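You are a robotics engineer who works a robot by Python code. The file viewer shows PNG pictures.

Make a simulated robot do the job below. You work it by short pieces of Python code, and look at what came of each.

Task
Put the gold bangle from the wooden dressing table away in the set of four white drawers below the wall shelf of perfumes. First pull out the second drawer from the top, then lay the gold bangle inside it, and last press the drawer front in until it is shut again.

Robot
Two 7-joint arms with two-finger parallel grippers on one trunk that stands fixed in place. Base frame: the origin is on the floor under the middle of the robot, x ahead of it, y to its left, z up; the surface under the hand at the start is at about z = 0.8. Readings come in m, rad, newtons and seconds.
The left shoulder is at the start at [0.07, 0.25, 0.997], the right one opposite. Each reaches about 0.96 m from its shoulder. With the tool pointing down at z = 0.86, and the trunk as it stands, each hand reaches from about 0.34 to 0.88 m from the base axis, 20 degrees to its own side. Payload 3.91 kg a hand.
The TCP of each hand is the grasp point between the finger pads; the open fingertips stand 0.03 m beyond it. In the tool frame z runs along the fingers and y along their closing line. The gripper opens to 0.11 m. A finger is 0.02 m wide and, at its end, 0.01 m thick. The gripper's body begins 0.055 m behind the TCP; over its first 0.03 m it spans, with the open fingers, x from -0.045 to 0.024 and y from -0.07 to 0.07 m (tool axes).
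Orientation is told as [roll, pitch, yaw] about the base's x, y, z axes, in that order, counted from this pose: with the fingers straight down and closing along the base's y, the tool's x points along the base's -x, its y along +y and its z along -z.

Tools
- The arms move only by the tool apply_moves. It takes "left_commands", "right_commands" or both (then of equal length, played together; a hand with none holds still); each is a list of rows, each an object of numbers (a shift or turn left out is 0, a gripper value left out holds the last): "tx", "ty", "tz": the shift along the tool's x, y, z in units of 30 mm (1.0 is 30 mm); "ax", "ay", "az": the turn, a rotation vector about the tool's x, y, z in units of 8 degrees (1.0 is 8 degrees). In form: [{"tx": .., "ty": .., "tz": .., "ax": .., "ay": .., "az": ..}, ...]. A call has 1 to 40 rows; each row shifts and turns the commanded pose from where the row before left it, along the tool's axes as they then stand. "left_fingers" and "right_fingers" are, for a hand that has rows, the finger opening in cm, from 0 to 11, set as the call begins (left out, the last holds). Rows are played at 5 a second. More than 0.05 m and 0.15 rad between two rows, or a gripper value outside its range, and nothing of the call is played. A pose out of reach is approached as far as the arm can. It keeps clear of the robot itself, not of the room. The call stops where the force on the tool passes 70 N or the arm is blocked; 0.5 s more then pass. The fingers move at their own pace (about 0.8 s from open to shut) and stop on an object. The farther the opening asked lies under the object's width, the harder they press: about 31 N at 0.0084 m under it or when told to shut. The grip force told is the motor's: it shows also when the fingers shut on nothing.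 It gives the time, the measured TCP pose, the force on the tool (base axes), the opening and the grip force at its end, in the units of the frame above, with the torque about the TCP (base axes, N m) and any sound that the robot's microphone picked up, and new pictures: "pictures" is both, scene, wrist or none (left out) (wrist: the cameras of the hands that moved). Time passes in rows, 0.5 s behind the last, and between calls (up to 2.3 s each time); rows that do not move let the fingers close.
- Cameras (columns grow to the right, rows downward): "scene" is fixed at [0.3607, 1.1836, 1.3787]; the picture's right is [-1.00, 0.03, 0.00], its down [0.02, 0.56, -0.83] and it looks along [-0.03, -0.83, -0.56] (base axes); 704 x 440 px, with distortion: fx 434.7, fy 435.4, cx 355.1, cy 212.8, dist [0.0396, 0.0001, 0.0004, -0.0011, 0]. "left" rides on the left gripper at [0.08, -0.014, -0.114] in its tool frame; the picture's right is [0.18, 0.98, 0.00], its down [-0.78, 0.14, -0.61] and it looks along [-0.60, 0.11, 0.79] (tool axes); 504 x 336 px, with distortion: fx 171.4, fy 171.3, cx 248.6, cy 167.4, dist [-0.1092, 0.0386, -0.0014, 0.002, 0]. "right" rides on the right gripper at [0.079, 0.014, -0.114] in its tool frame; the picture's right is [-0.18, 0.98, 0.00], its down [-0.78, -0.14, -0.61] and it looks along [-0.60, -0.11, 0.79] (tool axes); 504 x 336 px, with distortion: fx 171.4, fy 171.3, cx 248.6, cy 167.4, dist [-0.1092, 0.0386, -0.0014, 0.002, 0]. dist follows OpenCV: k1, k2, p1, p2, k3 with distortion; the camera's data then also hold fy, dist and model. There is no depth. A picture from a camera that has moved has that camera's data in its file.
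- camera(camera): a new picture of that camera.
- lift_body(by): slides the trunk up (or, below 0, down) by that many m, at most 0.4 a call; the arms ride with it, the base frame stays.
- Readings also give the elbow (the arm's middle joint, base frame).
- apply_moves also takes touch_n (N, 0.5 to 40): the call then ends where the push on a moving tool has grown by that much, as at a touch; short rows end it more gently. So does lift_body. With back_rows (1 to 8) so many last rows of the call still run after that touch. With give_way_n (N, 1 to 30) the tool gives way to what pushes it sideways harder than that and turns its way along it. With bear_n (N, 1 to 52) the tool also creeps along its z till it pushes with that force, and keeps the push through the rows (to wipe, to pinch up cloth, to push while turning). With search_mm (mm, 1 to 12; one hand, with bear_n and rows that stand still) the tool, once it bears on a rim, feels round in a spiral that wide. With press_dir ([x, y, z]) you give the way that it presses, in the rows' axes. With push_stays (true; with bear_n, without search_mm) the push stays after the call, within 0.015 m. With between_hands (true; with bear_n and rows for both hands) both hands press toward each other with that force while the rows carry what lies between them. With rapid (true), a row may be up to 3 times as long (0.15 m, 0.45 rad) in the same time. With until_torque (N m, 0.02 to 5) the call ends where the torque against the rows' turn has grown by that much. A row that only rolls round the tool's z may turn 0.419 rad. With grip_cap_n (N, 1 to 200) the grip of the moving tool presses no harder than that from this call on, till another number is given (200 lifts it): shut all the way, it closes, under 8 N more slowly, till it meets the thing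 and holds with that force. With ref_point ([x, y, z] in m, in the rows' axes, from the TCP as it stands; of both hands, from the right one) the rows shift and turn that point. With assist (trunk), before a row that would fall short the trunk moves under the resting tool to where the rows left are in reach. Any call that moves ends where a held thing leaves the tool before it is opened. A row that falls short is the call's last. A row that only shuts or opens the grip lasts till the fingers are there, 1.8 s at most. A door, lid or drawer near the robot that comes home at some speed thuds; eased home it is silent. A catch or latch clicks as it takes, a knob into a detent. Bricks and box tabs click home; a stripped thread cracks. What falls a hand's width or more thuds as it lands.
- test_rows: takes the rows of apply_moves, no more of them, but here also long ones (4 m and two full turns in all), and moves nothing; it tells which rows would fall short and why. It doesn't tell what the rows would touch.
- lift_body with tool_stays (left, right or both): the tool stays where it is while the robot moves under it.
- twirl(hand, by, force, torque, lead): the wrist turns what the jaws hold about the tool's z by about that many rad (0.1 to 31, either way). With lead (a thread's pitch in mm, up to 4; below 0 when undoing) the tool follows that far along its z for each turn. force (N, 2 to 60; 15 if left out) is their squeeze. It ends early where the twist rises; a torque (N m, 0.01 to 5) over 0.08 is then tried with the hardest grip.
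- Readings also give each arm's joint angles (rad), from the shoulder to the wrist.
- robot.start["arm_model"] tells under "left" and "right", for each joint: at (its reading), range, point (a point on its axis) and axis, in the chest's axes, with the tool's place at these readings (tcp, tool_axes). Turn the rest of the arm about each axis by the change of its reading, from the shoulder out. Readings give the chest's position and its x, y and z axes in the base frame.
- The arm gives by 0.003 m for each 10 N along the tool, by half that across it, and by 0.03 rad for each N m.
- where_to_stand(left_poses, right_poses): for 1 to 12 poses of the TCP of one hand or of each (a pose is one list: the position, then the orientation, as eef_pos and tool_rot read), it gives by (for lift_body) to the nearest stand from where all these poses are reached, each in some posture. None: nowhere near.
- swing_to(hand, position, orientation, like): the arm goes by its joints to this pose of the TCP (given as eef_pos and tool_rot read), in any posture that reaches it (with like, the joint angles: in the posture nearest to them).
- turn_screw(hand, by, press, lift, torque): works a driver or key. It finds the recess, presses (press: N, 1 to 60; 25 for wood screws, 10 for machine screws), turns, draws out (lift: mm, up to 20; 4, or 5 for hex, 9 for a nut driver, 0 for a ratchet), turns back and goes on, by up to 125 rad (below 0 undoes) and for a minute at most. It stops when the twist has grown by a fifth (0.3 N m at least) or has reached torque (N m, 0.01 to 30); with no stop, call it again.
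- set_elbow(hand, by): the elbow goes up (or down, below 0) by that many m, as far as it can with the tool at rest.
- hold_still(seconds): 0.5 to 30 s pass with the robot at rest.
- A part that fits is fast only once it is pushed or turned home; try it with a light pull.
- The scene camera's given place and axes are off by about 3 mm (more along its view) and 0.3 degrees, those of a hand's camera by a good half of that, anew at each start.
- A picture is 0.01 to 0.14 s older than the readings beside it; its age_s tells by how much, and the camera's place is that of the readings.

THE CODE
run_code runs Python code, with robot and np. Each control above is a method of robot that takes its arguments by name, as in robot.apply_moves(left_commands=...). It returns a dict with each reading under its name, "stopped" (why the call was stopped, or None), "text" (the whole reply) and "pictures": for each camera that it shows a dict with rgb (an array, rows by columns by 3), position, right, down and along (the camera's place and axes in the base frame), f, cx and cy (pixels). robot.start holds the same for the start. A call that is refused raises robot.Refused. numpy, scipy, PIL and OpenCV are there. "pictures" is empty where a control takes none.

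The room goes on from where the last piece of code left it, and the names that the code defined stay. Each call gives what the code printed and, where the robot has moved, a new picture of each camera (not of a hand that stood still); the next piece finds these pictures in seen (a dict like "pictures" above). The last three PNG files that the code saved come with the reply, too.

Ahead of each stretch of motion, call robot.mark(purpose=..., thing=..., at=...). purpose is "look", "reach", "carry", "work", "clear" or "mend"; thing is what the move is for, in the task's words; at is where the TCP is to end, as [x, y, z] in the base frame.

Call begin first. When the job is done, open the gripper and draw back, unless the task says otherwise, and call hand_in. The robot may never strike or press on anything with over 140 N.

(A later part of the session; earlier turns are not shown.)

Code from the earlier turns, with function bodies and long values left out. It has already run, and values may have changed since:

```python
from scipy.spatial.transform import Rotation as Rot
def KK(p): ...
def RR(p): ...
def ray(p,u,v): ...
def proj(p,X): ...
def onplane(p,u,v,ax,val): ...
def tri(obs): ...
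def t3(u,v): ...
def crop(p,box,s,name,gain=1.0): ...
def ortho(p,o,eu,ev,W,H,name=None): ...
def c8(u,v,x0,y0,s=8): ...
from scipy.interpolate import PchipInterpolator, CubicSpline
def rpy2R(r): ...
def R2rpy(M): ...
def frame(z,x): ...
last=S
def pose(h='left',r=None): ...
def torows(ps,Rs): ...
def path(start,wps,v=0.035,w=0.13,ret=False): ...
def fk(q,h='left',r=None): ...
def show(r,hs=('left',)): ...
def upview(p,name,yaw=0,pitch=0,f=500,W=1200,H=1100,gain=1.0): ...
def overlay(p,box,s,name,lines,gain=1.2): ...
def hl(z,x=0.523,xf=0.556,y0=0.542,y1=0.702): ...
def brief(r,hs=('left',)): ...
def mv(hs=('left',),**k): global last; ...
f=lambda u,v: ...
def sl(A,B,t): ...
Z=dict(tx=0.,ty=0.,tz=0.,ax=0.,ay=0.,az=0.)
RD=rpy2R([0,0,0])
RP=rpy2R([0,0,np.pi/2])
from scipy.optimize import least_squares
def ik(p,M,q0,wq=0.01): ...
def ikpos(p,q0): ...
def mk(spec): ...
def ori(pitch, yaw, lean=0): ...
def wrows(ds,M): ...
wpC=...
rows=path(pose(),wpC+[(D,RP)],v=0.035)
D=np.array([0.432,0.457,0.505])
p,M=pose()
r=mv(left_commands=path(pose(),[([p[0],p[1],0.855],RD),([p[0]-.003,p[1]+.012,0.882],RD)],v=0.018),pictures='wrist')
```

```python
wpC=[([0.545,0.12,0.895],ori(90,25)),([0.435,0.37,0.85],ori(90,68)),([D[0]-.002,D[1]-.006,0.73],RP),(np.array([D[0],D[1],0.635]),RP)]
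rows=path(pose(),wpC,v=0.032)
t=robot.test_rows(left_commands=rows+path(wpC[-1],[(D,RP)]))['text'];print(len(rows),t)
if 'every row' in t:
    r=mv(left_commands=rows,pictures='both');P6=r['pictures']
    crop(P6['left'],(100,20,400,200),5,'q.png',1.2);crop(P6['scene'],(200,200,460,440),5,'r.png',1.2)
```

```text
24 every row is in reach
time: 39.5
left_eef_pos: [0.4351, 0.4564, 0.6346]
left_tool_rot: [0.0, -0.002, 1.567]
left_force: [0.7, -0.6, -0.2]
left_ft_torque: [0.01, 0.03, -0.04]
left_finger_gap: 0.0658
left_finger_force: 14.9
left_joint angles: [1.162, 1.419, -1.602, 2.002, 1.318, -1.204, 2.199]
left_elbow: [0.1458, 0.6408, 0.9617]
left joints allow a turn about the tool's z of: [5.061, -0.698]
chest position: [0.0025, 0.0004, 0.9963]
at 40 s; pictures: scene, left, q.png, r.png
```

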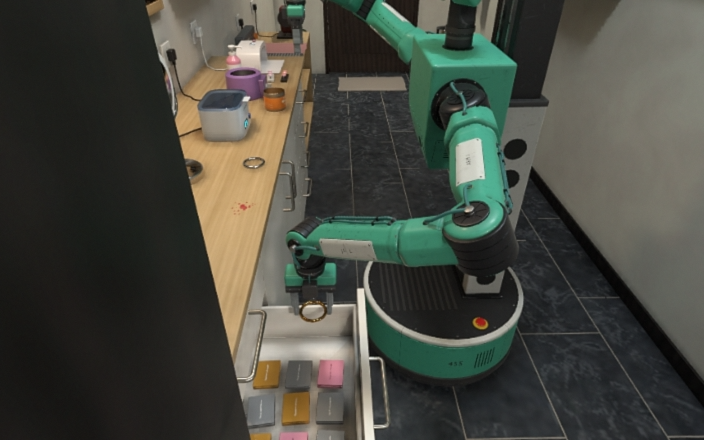

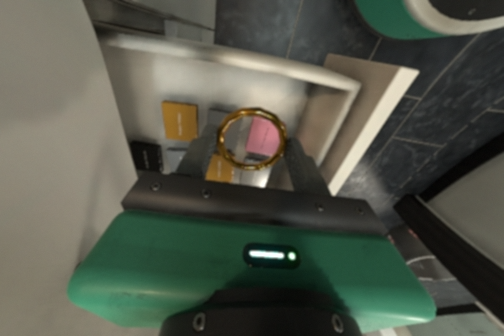

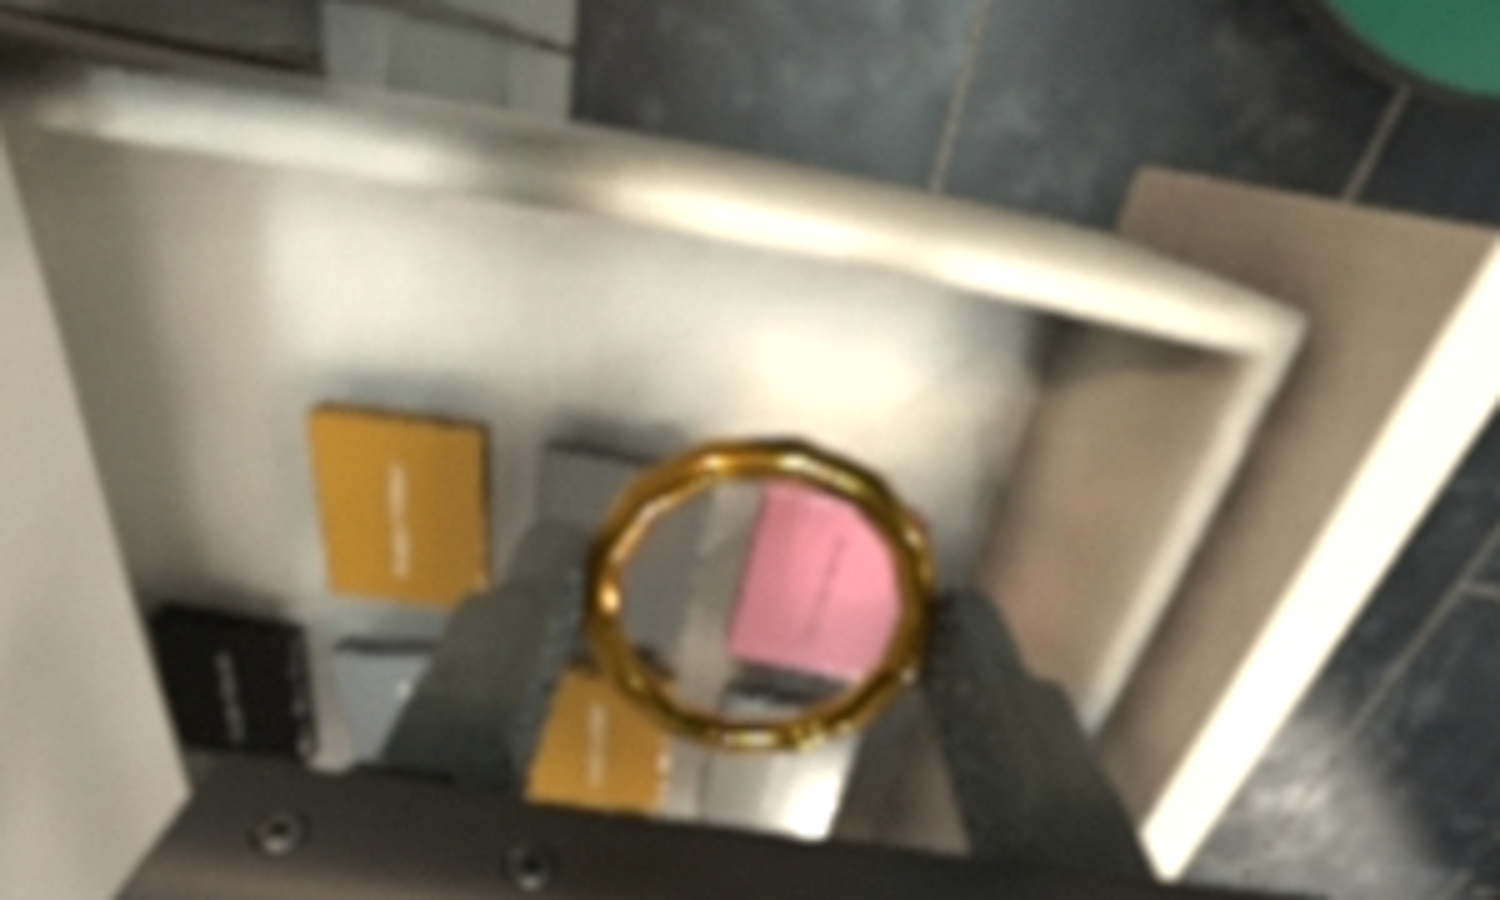

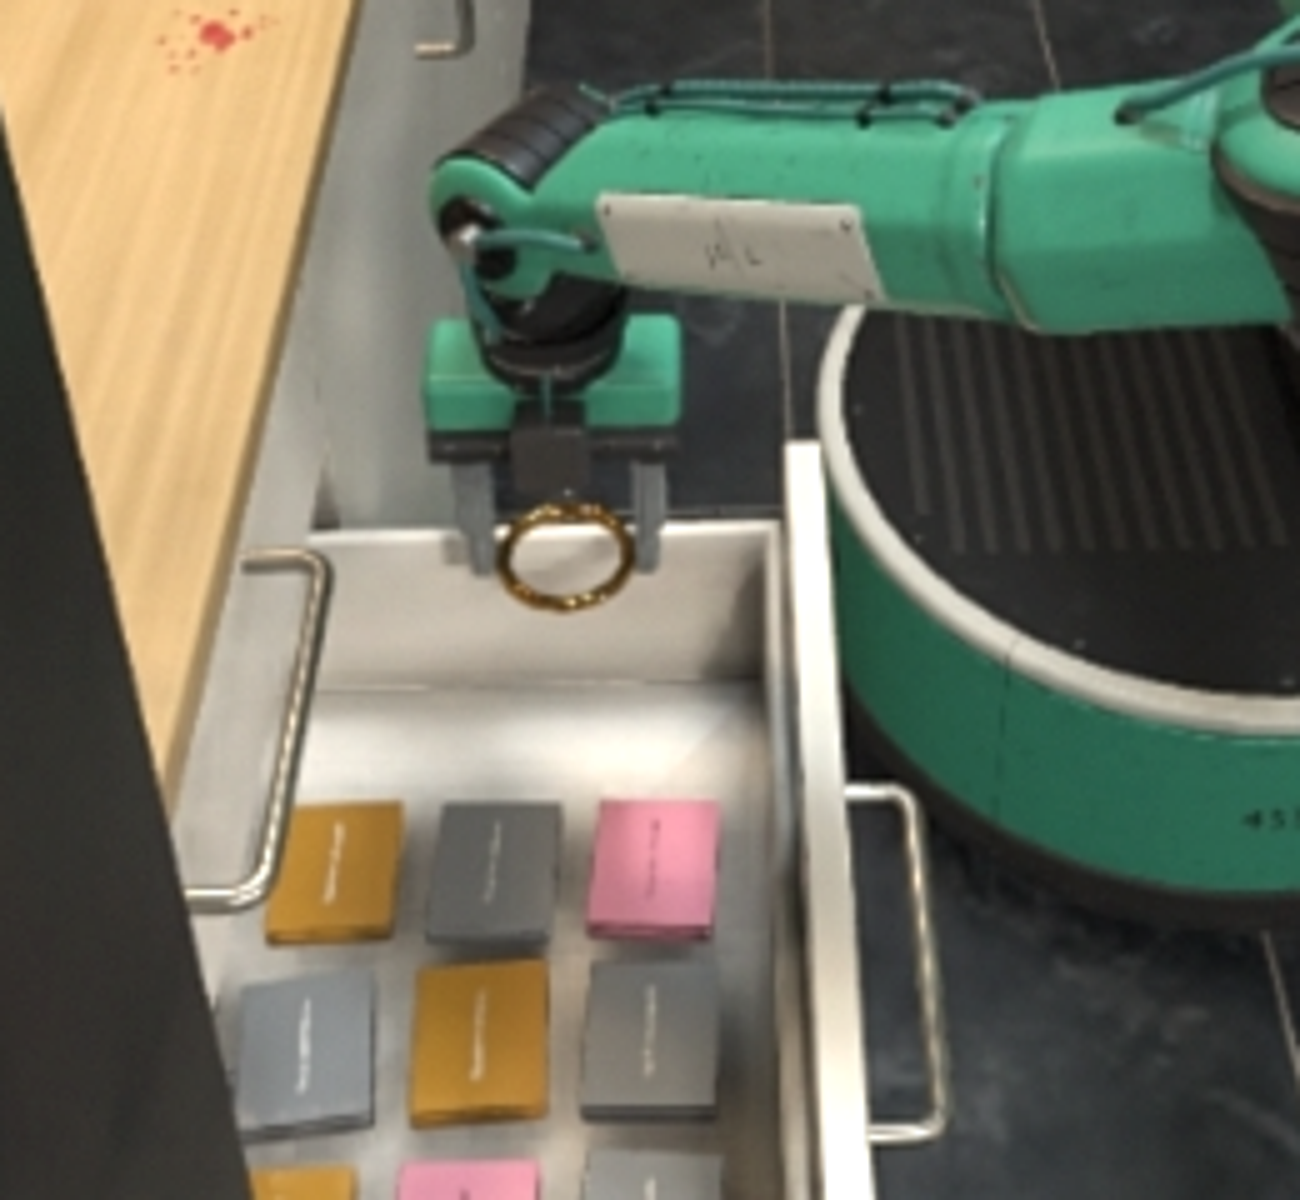

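```python
L6=P6['left'];s6=P6['scene'];fl=lambda u,v:c8(u,v,100,20,5);fs=lambda u,v:c8(u,v,200,200,5)
for nm,a,b in [('inner corner',(1255,362),(765,531)),('outer corner',(1303,318),(781,518)),('orange a',(312,412),(296,803)),('orange b',(483,432),(402,799)),('grey',(548,452),(445,801)),('pink far',(730,655),(587,925)),('bangle',(762,595),(566,556))]:
    print(nm,tri([(L6,*fl(*a)),(s6,*fs(*b))]))
for y in (0.40,0.405,0.41,0.415):print(onplane(s6,*fs(540,685),1,y))
```

```text
inner corner (array([0.3389, 0.4005, 0.5669]), [0.0016, 0.0016])
outer corner (array([0.3311, 0.3904, 0.5647]), [0.0007, 0.0007])
orange a (array([0.5746, 0.4816, 0.4699]), [0.0005, 0.0005])
orange b (array([0.5205, 0.4806, 0.4683]), [0.0027, 0.0027])
grey (array([0.4987, 0.4835, 0.4698]), [0.0029, 0.0029])
pink far (array([0.4258, 0.5531, 0.4681]), [0.0029, 0.0029])
bangle (array([0.434 , 0.4517, 0.606 ]), [0.0022, 0.0022])
[0.46038859 0.4        0.45449209]
[0.45975249 0.405      0.46038928]
[0.4591164  0.41       0.46628647]
[0.45848031 0.415      0.47218366]
at 40 s; pictures: none, as the robot has not moved
```

```python
D=np.array([0.434,0.447,0.487])
robot.mark(purpose='carry',thing='gold bangle',at=D.tolist())
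rows=path(pose(),[([D[0],D[1],0.511],RP)],v=0.025)
t=robot.test_rows(left_commands=rows+[{'tz':1.2}])['text'];print(t)
if 'every row' in t:
    r=mv(left_commands=rows,pictures='both');P7=r['pictures']
    crop(P7['scene'],(230,270,390,420),8,'r.png',1.2)
```

```text
every row is in reach
time: 41.3
left_eef_pos: [0.4309, 0.4471, 0.5103]
left_tool_rot: [-0.007, 0.0, 1.576]
left_force: [0.2, 0.0, -0.6]
left_ft_torque: [0.03, 0.03, 0.02]
left_finger_gap: 0.0658
left_finger_force: 14.7
left_joint angles: [1.002, 1.262, -1.714, 1.822, 1.173, -0.962, 2.276]
left_elbow: [0.1867, 0.6238, 0.9164]
left joints allow a turn about the tool's z of: [5.236, -0.698]
chest position: [0.0026, 0.0004, 0.9967]
at 41 s; pictures: scene, left, r.png
```

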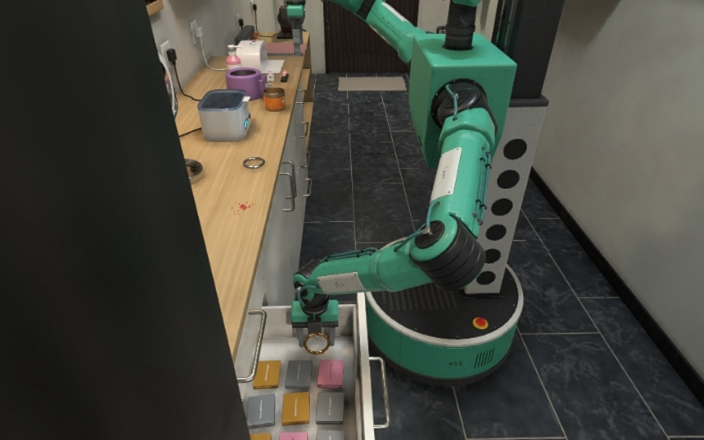

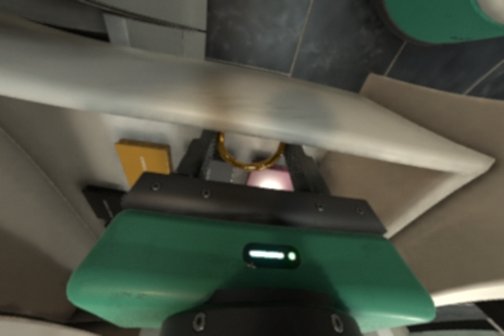

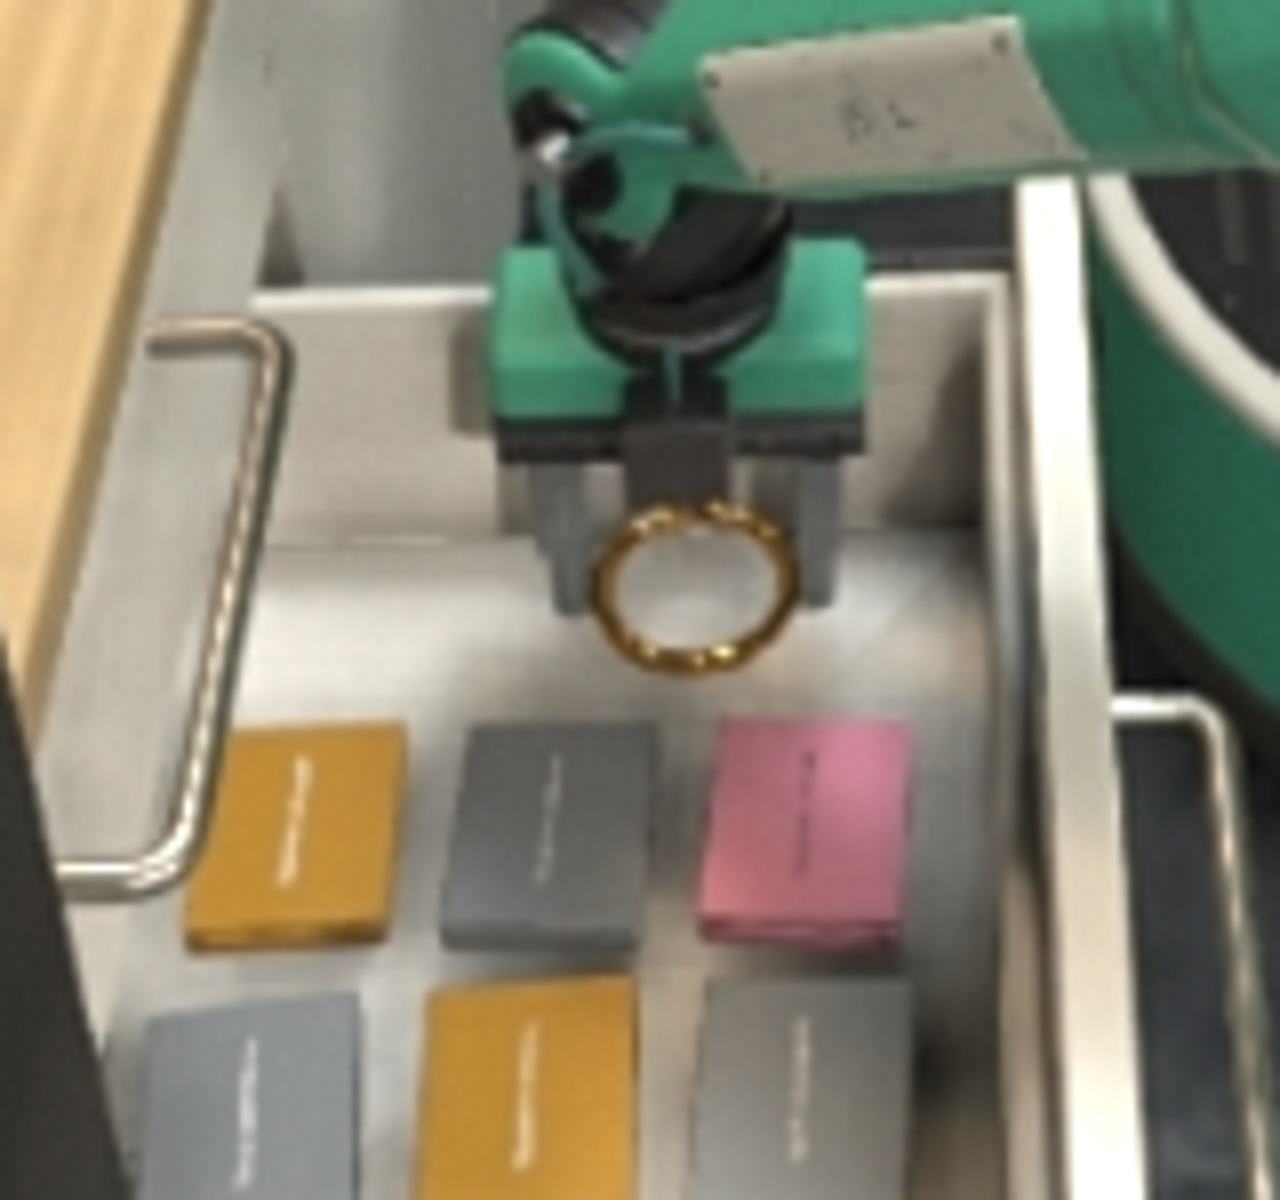

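```python
p,M=pose()
r=mv(left_commands=wrows([[0,0,-.004]]*3+[[0,0,-.002]]*10,M),touch_n=2.5,pictures='both')
crop(r['pictures']['scene'],(230,270,390,420),8,'r.png',1.2)
```

```text
time: 44.2
left_eef_pos: [0.4331, 0.4469, 0.4843]
left_tool_rot: [-0.005, 0.0, 1.576]
left_force: [0.1, -0.9, -0.3]
left_ft_torque: [0.03, 0.02, 0.0]
left_finger_gap: 0.0658
left_finger_force: 14.9
left_joint angles: [0.963, 1.223, -1.717, 1.763, 1.159, -0.922, 2.274]
left_elbow: [0.1948, 0.6172, 0.9062]
left joints allow a turn about the tool's z of: [5.411, -0.698]
chest position: [0.0026, 0.0003, 0.9966]
stopped in row 12 (left hand): the force on the tool changed by as much as was asked; the commanded pose now lies on the row's line, as far along as the tool got
at 44 s; pictures: scene, left, r.png
```

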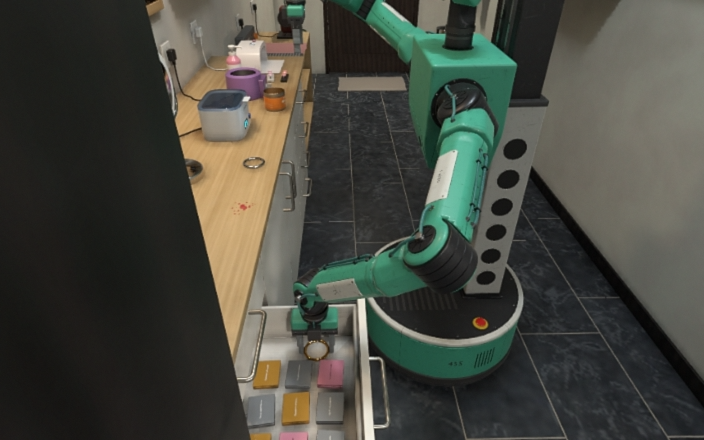

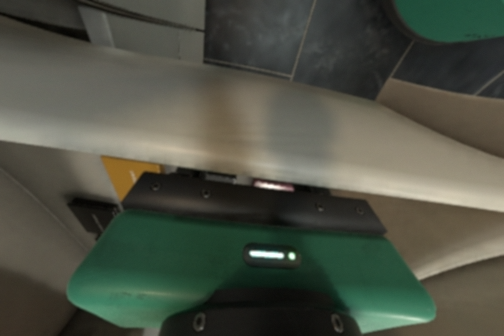

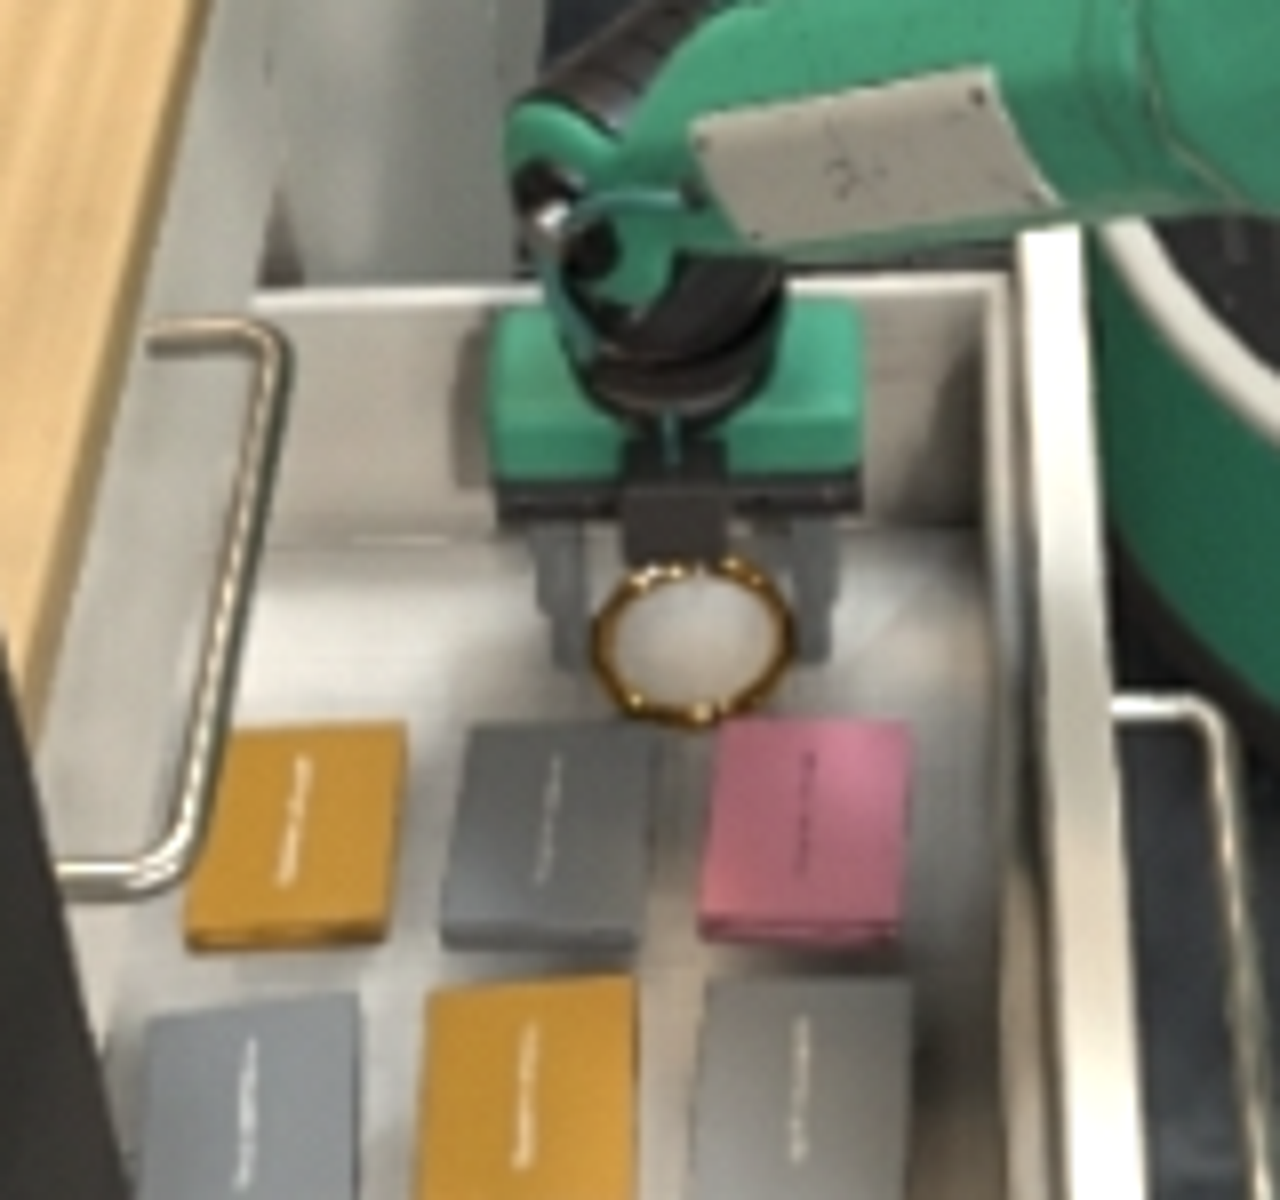

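```python
p,M=pose()
out=(np.array([0.425,0.455,0.665]),RP)
robot.mark(purpose='clear',thing='gold bangle',at=out[0].tolist())
r=mv(left_commands=[Z,Z,Z]+path(pose(),[([p[0],p[1],0.56],RP),out],v=0.032),left_fingers=8.4,pictures='both')
crop(r['pictures']['scene'],(230,270,390,420),8,'r.png',1.2)
RQ=ori(20,90);pre=(np.array([0.258,0.60,0.587]),RQ)
for lean in (-9,-6,-3,0,3,6):
    wp=[([0.33,0.535,0.705],ori(62,90,lean)),([0.24,0.595,0.655],ori(30,90,lean*.3)),pre]
    rows=path(pose(),wp,v=0.035)+path(pre,[([0.535,0.60,0.587],RQ)],v=0.04)
    print(lean,len(rows),robot.test_rows(left_commands=rows)['text'][:260])
```

```text
time: 47.0
left_eef_pos: [0.4258, 0.4567, 0.6656]
left_tool_rot: [0.004, 0.0, 1.567]
left_force: [-0.2, -0.5, -0.7]
left_ft_torque: [-0.02, 0.01, 0.0]
left_finger_gap: 0.0835
left_finger_force: 0.1
left_joint angles: [1.147, 1.464, -1.517, 2.058, 1.353, -1.269, 2.192]
left_elbow: [0.1268, 0.6432, 0.9714]
left joints allow a turn about the tool's z of: [5.061, -0.698]
chest position: [0.0023, 0.0004, 0.9967]
-9 22 every row is in reach
-6 21 every row is in reach
-3 21 every row is in reach
0 21 every row is in reach
3 21 every row is in reach
6 21 every row is in reach
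at 47 s; pictures: scene, left, r.png
```

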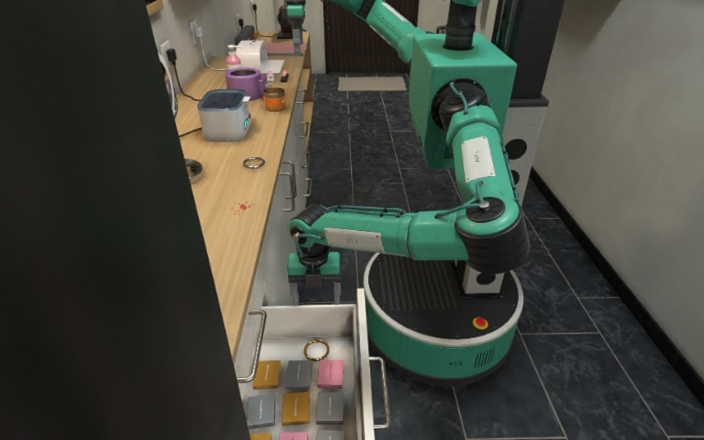

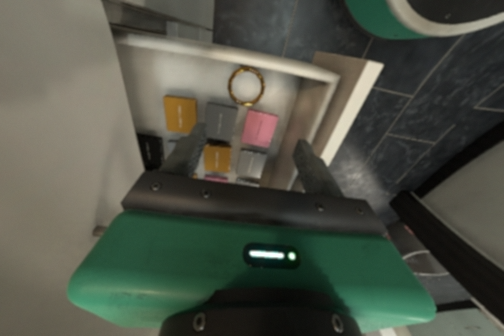

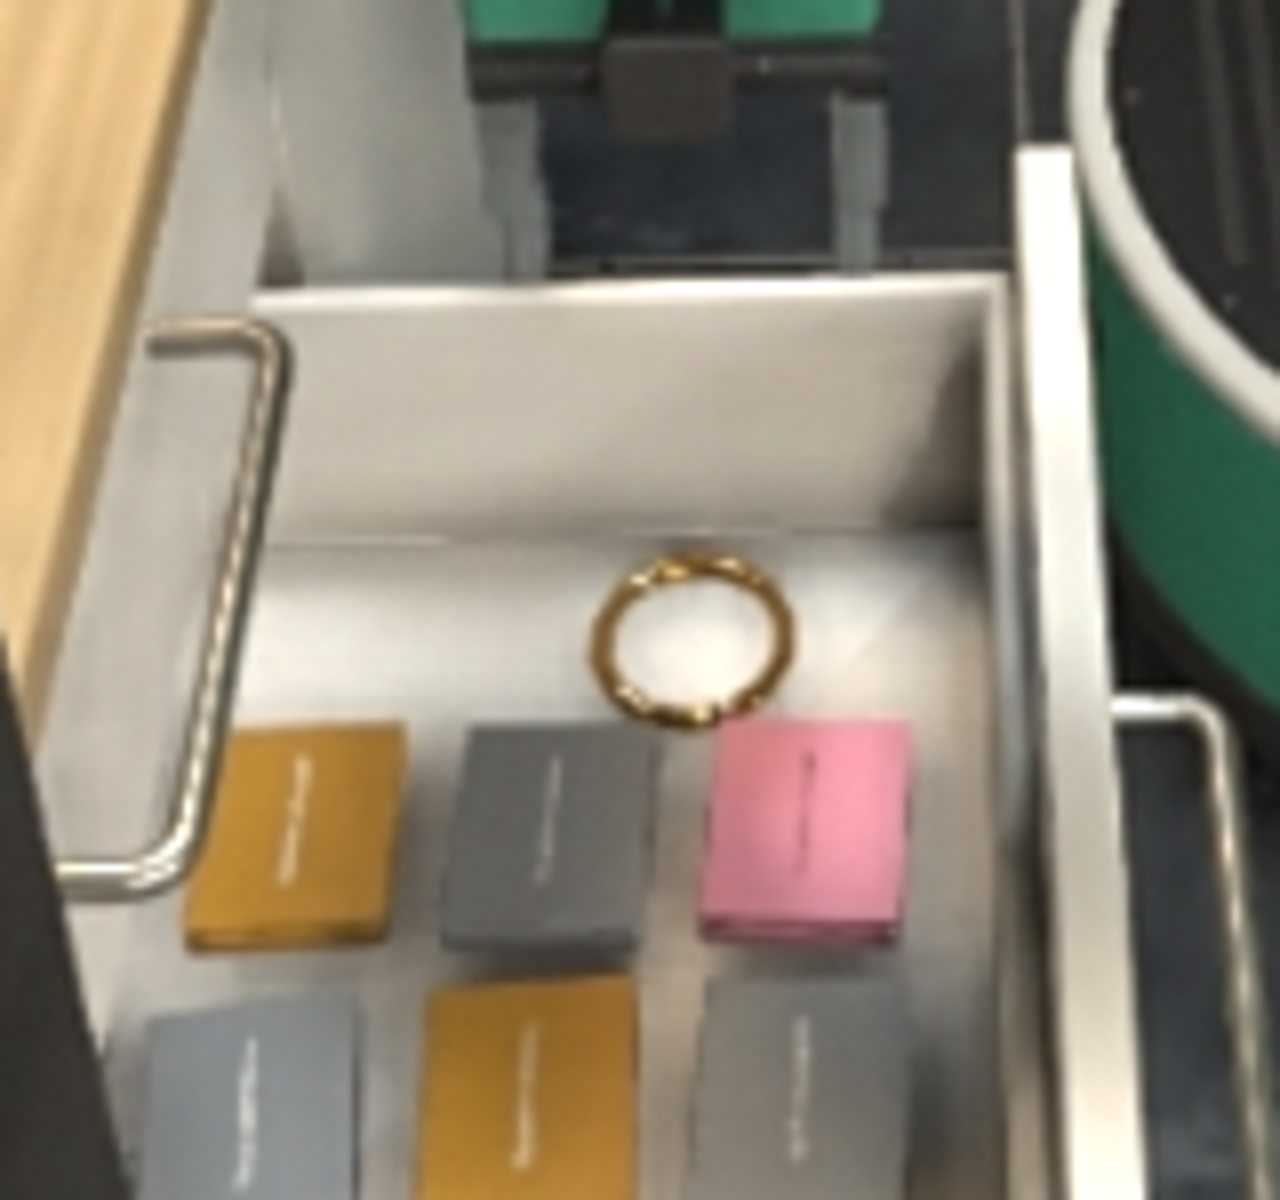

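```python
wp=[([0.33,0.535,0.705],ori(62,90,-2)),([0.24,0.595,0.655],ori(30,90,0)),pre]
ps,Rs=path(pose(),wp,v=0.035,ret=True);print((ps+0.03*Rs[:,:,2]).round(3))
robot.mark(purpose='reach',thing='drawer front',at=pre[0].tolist())
r=mv(left_commands=torows(ps,Rs),left_fingers=0,pictures='both')
crop(r['pictures']['scene'],(230,270,490,440),5,'r.png',1.2)
```

```text
[[0.426 0.457 0.636]
 [0.418 0.465 0.642]
 [0.402 0.481 0.655]
 [0.38  0.501 0.667]
 [0.36  0.52  0.676]
 [0.34  0.537 0.679]
 [0.317 0.555 0.676]
 [0.293 0.572 0.668]
 [0.274 0.586 0.656]
 [0.266 0.594 0.642]
 [0.272 0.599 0.614]
 [0.281 0.6   0.589]
 [0.286 0.6   0.577]]
time: 50.4
left_eef_pos: [0.2589, 0.5983, 0.587]
left_tool_rot: [-1.226, -0.001, 1.57]
left_force: [0.3, 0.2, -0.1]
left_ft_torque: [-0.01, 0.0, 0.0]
left_finger_gap: 0.0001
left_finger_force: 3.1
left_joint angles: [2.004, 2.536, -2.56, 1.869, -0.141, 0.328, 2.517]
left_elbow: [-0.2161, 0.4877, 0.8452]
left joints allow a turn about the tool's z of: [5.585, -0.524]
chest position: [0.0014, 0.0007, 0.9954]
at 50 s; pictures: scene, left, r.png
```

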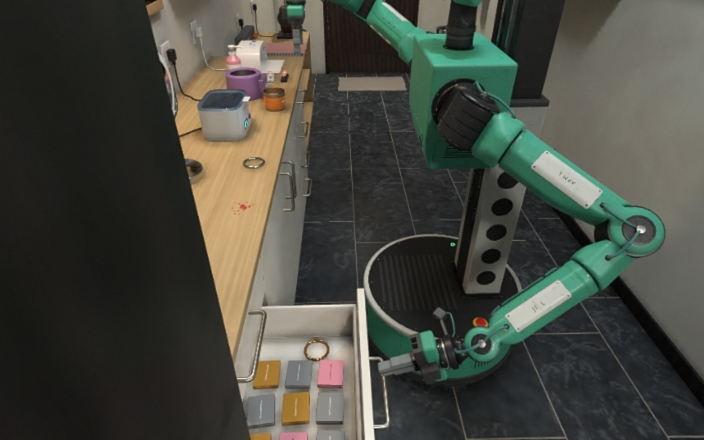

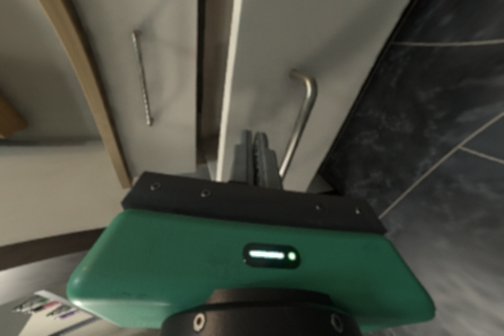

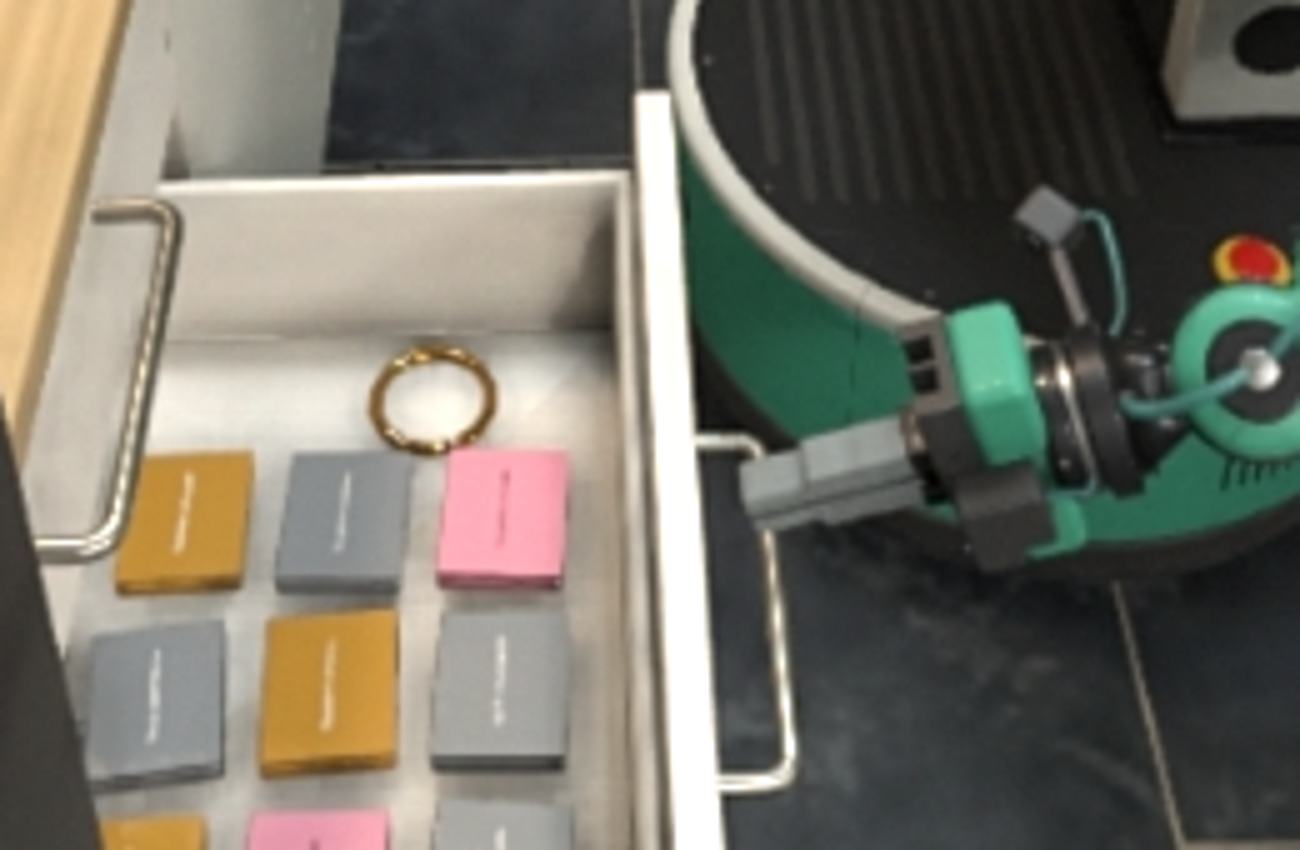

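```python
p,M=pose()
steps=[.005,.006,.006,.006,.009,.012]+[.014]*12+[.012,.01,.008,.006]
print(p[0]+sum(steps))
rows=wrows([[s,0,0] for s in steps],M)
t=robot.test_rows(left_commands=rows+wrows([[.015,0,0]]*2,M))['text'];print(t)
if 'every row' in t:
    robot.mark(purpose='work',thing='drawer front',at=[0.526,0.599,0.587])
    r=mv(left_commands=rows)
    if not r['stopped'] and np.linalg.norm(r['left_force'])<20:
        p,M=pose()
        r=mv(left_commands=wrows([[.003,0,0]]*5+[[.002,0,0]]*9,M),touch_n=15,pictures='both')
        crop(r['pictures']['scene'],(220,290,340,440),7,'r.png',1.2);crop(r['pictures']['left'],(60,0,460,220),3,'q.png',1.2)
```

```text
0.5069
left hand would fall short: row 7, 8, 9, 10, 11, 12, 13, 14, 15, 16, 17, 18, 19, 20, 21, 22, 23, 24 (row 7: joint 2, 3, 7 at its end (1 is at the shoulder); short by 0.005 m and 0.0 rad; another posture of the arm reaches the last pose; with assist the robot looks for a place from which the rows are in reach)
at 50 s; pictures: scene
```

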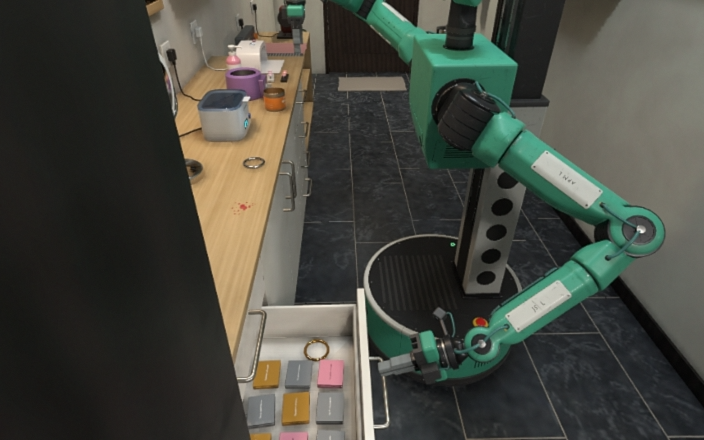

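```python
p,M=pose();tip0=p+0.03*M[:,2]
def pushrows(Rn,k=4,extra=True):
    st=steps+([.015,.015] if extra else [])
    xs=np.r_[0,np.cumsum(st)];Rs=[sl(M,Rn,min(1,i/k)) for i in range(len(xs))]
    ps=[tip0+[x,0,0]-0.03*Q[:,2] for x,Q in zip(xs,Rs)]
    return torows(ps,Rs)
for a in [(20,90,10),(20,90,20),(20,90,-10),(8,90,0),(8,90,10),(3,90,0),(20,62,0),(10,70,8)]:
    print(a,robot.test_rows(left_commands=pushrows(ori(*a)))['text'][:200])
q=np.array(last['left_joint angles']);pm,Mm,_=fk(q)
for ez in np.arange(0.86,1.08,0.02):
    def res(x):
        a,b,c=fk(x);return np.r_[(a-pm)*3,Rot.from_matrix(b@Mm.T).as_rotvec(),c[3][2]-ez]
    s=least_squares(res,q);q=s.x;print(round(ez,2),q.round(2),fk(q)[2][3].round(2))
```

```text
(20, 90, 10) left hand would fall short: row 2, 3, 4, 6, 8, 9, 10, 11, 12, 13, 14, 15, 16, 17, 18, 19, 20, 21, 22, 23, 24 (row 2: joint 2, 3 at its end (1 is at the shoulder); short by 0.004 m and 0.035 rad; anoth
(20, 90, 20) left hand would fall short: row 2, 3, 4, 6, 8, 9, 10, 11, 12, 13, 14, 15, 16, 17, 18, 19, 20, 21, 22, 23, 24 (row 2: joint 2, 3 at its end (1 is at the shoulder); short by 0.006 m and 0.07 rad; anothe
(20, 90, -10) left hand would fall short: row 8, 9, 10, 11, 12, 13, 14, 15, 16, 17, 18, 19, 20, 21, 22, 23, 24 (row 8: joint 3, 7 at its end (1 is at the shoulder); short by 0.007 m and 0.0 rad; another posture of 
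(8, 90, 0) left hand would fall short: row 2, 3, 4, 6, 8, 10, 11, 12, 13, 14, 15, 16, 17, 18, 19, 20, 21, 22, 23, 24 (row 2: joint 2, 3 at its end (1 is at the shoulder); short by 0.006 m and 0.052 rad; another 
(8, 90, 10) left hand would fall short: row 2, 3, 4, 6, 7, 8, 9, 10, 11, 12, 13, 14, 15, 16, 17, 18, 19, 20, 21, 22, 23, 24 (row 2: joint 2, 3 at its end (1 is at the shoulder); short by 0.006 m and 0.07 rad; ano
(3, 90, 0) left hand would fall short: row 2, 3, 4, 6, 8, 9, 10, 11, 12, 13, 14, 15, 16, 17, 18, 19, 20, 21, 22, 23, 24 (row 2: joint 2, 3 at its end (1 is at the shoulder); short by 0.006 m and 0.07 rad; anothe
(20, 62, 0) left hand would fall short: row 9, 10, 11, 12, 13, 14, 15, 16, 17, 18, 19, 20, 21, 23, 24 (row 9: joint 2, 3 at its end (1 is at the shoulder); short by 0.007 m and 0.0 rad; another posture of the arm
(10, 70, 8) left hand would fall short: row 2, 3, 4, 6, 8, 10, 11, 12, 13, 14, 15, 16, 17, 18, 19, 20, 21, 22, 23, 24 (row 2: joint 2, 3 at its end (1 is at the shoulder); short by 0.006 m and 0.087 rad; another 
0.86 [ 1.97  2.49 -2.58  1.87  0.07  0.33  2.34] [-0.21  0.5   0.86]
0.88 [ 1.92  2.42 -2.61  1.87  0.36  0.34  2.09] [-0.2   0.52  0.88]
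0.9 [ 1.86  2.36 -2.64  1.87  0.61  0.38  1.88] [-0.19  0.54  0.9 ]
0.92 [ 1.81  2.28 -2.67  1.87  0.83  0.44  1.71] [-0.17  0.56  0.92]
0.94 [ 1.74  2.2  -2.69  1.87  1.01  0.52  1.58] [-0.15  0.58  0.94]
0.96 [ 1.66  2.11 -2.71  1.87  1.16  0.61  1.49] [-0.13  0.6   0.96]
0.98 [ 1.56  2.01 -2.71  1.87  1.29  0.73  1.42] [-0.09  0.61  0.98]
1.0 [ 1.38  1.87 -2.67  1.87  1.43  0.89  1.37] [-0.04  0.63  1.  ]
1.02 [-0.27  1.68 -1.31  1.87  1.67  1.24  1.36] [0.08 0.65 1.02]
1.04 [-0.26  1.69 -1.32  1.88  1.67  1.24  1.37] [0.08 0.65 1.02]
1.06 [-0.25  1.69 -1.32  1.88  1.67  1.23  1.37] [0.08 0.65 1.02]
1.08 [-0.24  1.7  -1.33  1.89  1.67  1.23  1.37] [0.08 0.65 1.03]
at 50 s; pictures: scene
```

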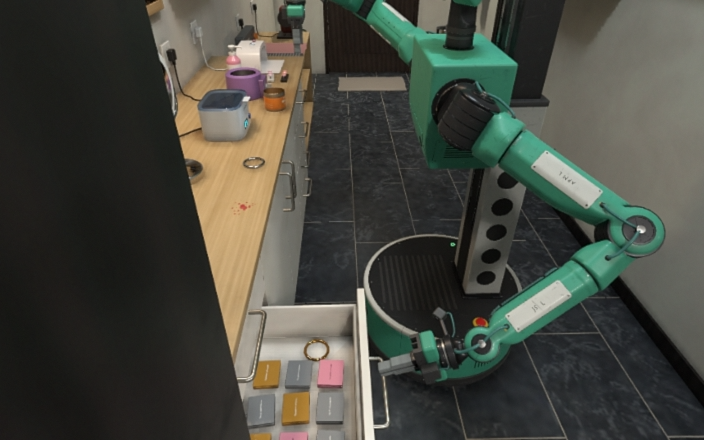

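```python
def pushprof(kx,kp,ky,kl,extra=True,ret=False,st=None):
    st=list(st or steps)+([.015,.012] if extra else [])
    xs=np.r_[0,np.cumsum(st)]
    F=PchipInterpolator(kx,np.c_[kp,ky,kl])
    A=F(np.clip(xs,0,kx[-1]))
    Rs=[M]+[ori(*a) for a in A[1:]]
    ps=[tip0+[x,0,0]-0.03*Q[:,2] for x,Q in zip(xs,Rs)]
    return (ps,Rs) if ret else torows(ps,Rs)
for pk in (30,38,46):
  for yw in (90,60):
    for ln in (0,-10,10):
        rows=pushprof([0,.03,.12,.22],[20,pk,pk,24],[90,yw,yw,yw],[0,ln,ln,0])
        print(pk,yw,ln,robot.test_rows(left_commands=rows)['text'][:190])
```

```text
30 90 0 left hand would fall short: row 6, 7, 8, 9, 10, 11 (row 6: joint 3 at its end (1 is at the shoulder); short by 0.008 m and 0.0 rad; another posture of the arm reaches the last pose; with ass
30 90 -10 left hand would fall short: row 8, 9, 10, 11, 12, 13, 14, 15, 16, 17, 18, 19, 20, 21, 22, 23, 24 (row 8: joint 3, 7 at its end (1 is at the shoulder); short by 0.009 m and 0.0 rad; another p
30 90 10 left hand would fall short: row 3, 4, 5, 6, 7, 8, 9, 10, 11, 12, 13, 14, 15, 16, 17, 18, 19, 20, 21, 22, 23, 24 (row 3: joint 3 at its end (1 is at the shoulder); short by 0.003 m and 0.035 
30 60 0 left hand would fall short: row 7, 8, 9, 10, 11, 12, 13, 14, 15, 16, 17, 18, 19, 20, 21, 22, 23, 24 (row 7: joint 3, 7 at its end (1 is at the shoulder); short by 0.007 m and 0.0 rad; anothe
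30 60 -10 left hand would fall short: row 10, 11, 12, 13, 14, 15, 16, 17, 18, 19, 20, 21, 22, 23, 24 (row 10: joint 3, 7 at its end (1 is at the shoulder); short by 0.009 m and 0.0 rad; another postur
30 60 10 left hand would fall short: row 4, 5, 6, 7, 8, 9, 10, 11, 12, 13, 14, 15, 16, 17, 18, 19, 20, 21, 22, 23, 24 (row 4: joint 3, 7 at its end (1 is at the shoulder); short by 0.008 m and 0.105 
38 90 0 left hand would fall short: row 12, 13, 14, 15, 16, 17, 18, 19, 20, 21, 23, 24 (row 12: joint 3, 7 at its end (1 is at the shoulder); short by 0.007 m and 0.0 rad; another posture of the arm
38 90 -10 every row is in reach
38 90 10 left hand would fall short: row 11, 12, 13, 14, 15, 16, 17, 18, 19, 20, 21, 22, 23, 24 (row 11: joint 2, 3 at its end (1 is at the shoulder); short by 0.005 m and 0.0 rad; another posture of
38 60 0 left hand would fall short: row 14, 15, 16, 17, 18, 19, 20, 21, 22, 23, 24 (row 14: joint 3, 7 at its end (1 is at the shoulder); short by 0.013 m and 0.035 rad; another posture of the arm r
38 60 -10 every row is in reach
38 60 10 left hand would fall short: row 15, 16, 17, 18, 19, 20, 21, 22, 23, 24 (row 15: joint 3, 7 at its end (1 is at the shoulder); short by 0.014 m and 0.052 rad; another posture of the arm reach
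46 90 0 left hand would fall short: row 15, 16, 17, 18, 19, 20, 22, 23, 24 (row 15: joint 3, 7 at its end (1 is at the shoulder); short by 0.006 m and 0.035 rad; another posture of the arm reaches t
46 90 -10 every row is in reach
46 90 10 left hand would fall short: row 15, 16, 17, 18, 19, 20, 22, 23, 24 (row 15: joint 3, 7 at its end (1 is at the shoulder); short by 0.013 m and 0.07 rad; another posture of the arm reaches th
46 60 0 left hand would fall short: row 16, 17, 18, 19, 20, 21, 22, 23, 24 (row 16: joint 3, 7 at its end (1 is at the shoulder); short by 0.009 m and 0.052 rad; another posture of the arm reaches t
46 60 -10 every row is in reach
46 60 10 left hand would fall short: row 16, 17, 18, 19, 20, 21, 22, 23, 24 (row 16: joint 3, 7 at its end (1 is at the shoulder); short by 0.005 m and 0.035 rad; another posture of the arm reaches t
at 50 s; pictures: scene
```

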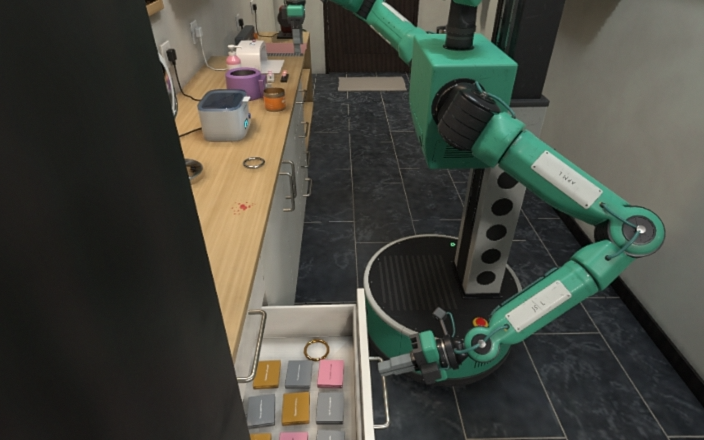

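```python
q00=np.array(last['left_joint angles']);off=fk(q00)[0]-p
def nullpath(tip,Q):
    pm=tip-0.03*Q[:,2]+off;q=q00.copy();o=[]
    for ex in np.arange(-0.19,0.08,0.02):
        def res(x):
            a,b,c=fk(x);return np.r_[(a-pm)*3,Rot.from_matrix(b@Q.T).as_rotvec(),.3*(c[3][0]-ex)]
        q=least_squares(res,q).x;o.append(q)
    return np.array(o)
for pit,ln,dy in [(20,0,0),(20,0,.04),(24,0,.04),(24,-10,.02),(24,-10,.04),(24,-15,.04),(30,-10,.02),(24,0,.07)]:
    o=nullpath(tip0+[.008,dy,0],ori(pit,90,ln));print(pit,ln,dy,'minJ3',o[:,2].min().round(2),o[0].round(2),o[6].round(2),o[-1].round(2))
for pit,ln,dy in [(24,0,.04),(24,-10,.02),(24,-10,.04),(24,-15,.04),(24,0,.07),(24,-10,.06)]:
    Q=ori(pit,90,ln);a=(tip0+[.008,dy,0]-.03*Q[:,2],Q)
    rows=path(pose(),[a],v=0.015,w=0.07)+wrows([[s,0,0] for s in steps+[.02]],Q)
    print(pit,ln,dy,len(rows),robot.test_rows(left_commands=rows)['text'][:200])
```

```text
20 0 0 minJ3 -2.71 [ 1.89  2.36 -2.64  1.87  0.54  0.35  1.94] [ 1.5   1.94 -2.69  1.87  1.36  0.77  1.4 ] [-0.02  1.68 -1.5   1.87  1.66  1.18  1.36]
20 0 0.04 minJ3 -2.67 [ 1.95  2.39 -2.57  1.77  0.18  0.38  2.31] [ 1.5   1.94 -2.66  1.77  1.26  0.77  1.55] [-0.02  1.69 -1.5   1.77  1.61  1.18  1.48]
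24 0 0.04 minJ3 -2.6 [ 1.92  2.38 -2.54  1.8   0.04  0.31  2.47] [ 1.42  1.95 -2.57  1.8   1.28  0.68  1.55] [-0.01  1.72 -1.5   1.8   1.62  1.09  1.48]
24 -10 0.02 minJ3 -2.6 [ 2.    2.41 -2.51  1.75 -0.39  0.52  2.86] [ 1.45  1.95 -2.57  1.75  0.94  0.7   1.84] [-0.01  1.72 -1.49  1.75  1.4   1.09  1.63]
24 -10 0.04 minJ3 -2.59 [ 2.1   2.48 -2.45  1.69 -0.63  0.62  3.05] [ 1.47  1.95 -2.57  1.69  0.88  0.72  1.92] [-0.01  1.71 -1.49  1.69  1.37  1.1   1.69]
24 -15 0.04 minJ3 -2.6 [ 2.17  2.5  -2.42  1.63 -0.73  0.78  3.12] [ 1.52  1.95 -2.58  1.63  0.7   0.76  2.08] [-0.01  1.7  -1.49  1.63  1.25  1.11  1.79]
30 -10 0.02 minJ3 -2.52 [ 1.98  2.41 -2.46  1.79 -0.66  0.49  3.15] [ 1.36  1.95 -2.45  1.79  0.9   0.57  1.92] [-0.    1.77 -1.47  1.79  1.39  0.96  1.67]
24 0 0.07 minJ3 -2.59 [ 2.01  2.42 -2.49  1.72 -0.32  0.39  2.8 ] [ 1.44  1.95 -2.56  1.72  1.18  0.68  1.68] [-0.01  1.72 -1.5   1.72  1.58  1.09  1.57]
24 0 0.04 28 left hand would fall short: row 13, 14, 15, 16, 17, 18, 19, 20, 21, 22, 23, 24, 25, 26, 27, 28 (row 13: joint 3, 7 at its end (1 is at the shoulder); short by 0.014 m and 0.0 rad; another posture of t
24 -10 0.02 28 left hand would fall short: row 13, 14, 15, 16, 17, 18, 19, 20, 21, 22, 23, 24, 25, 26, 27, 28 (row 13: joint 3, 7 at its end (1 is at the shoulder); short by 0.015 m and 0.0 rad; another posture of t
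24 -10 0.04 28 left hand would fall short: row 13, 14, 15, 16, 17, 18, 19, 20, 21, 22, 23, 24, 25, 26, 27, 28 (row 13: joint 3, 7 at its end (1 is at the shoulder); short by 0.007 m and 0.0 rad; another posture of t
24 -15 0.04 29 left hand would fall short: row 14, 15, 16, 17, 18, 19, 20, 21, 22, 23, 24, 25, 26, 27, 28, 29 (row 14: joint 3, 7 at its end (1 is at the shoulder); short by 0.009 m and 0.0 rad; another posture of t
24 0 0.07 30 left hand would fall short: row 16, 17, 18, 19, 20, 21, 22, 23, 24, 25, 26, 27, 28, 29, 30 (row 16: joint 3, 7 at its end (1 is at the shoulder); short by 0.013 m and 0.0 rad; another posture of the a
24 -10 0.06 29 left hand would fall short: row 15, 16, 17, 18, 19, 20, 21, 22, 23, 24, 25, 26, 27, 28, 29 (row 15: joint 3, 7 at its end (1 is at the shoulder); short by 0.014 m and 0.0 rad; another posture of the a
at 50 s; pictures: scene
```

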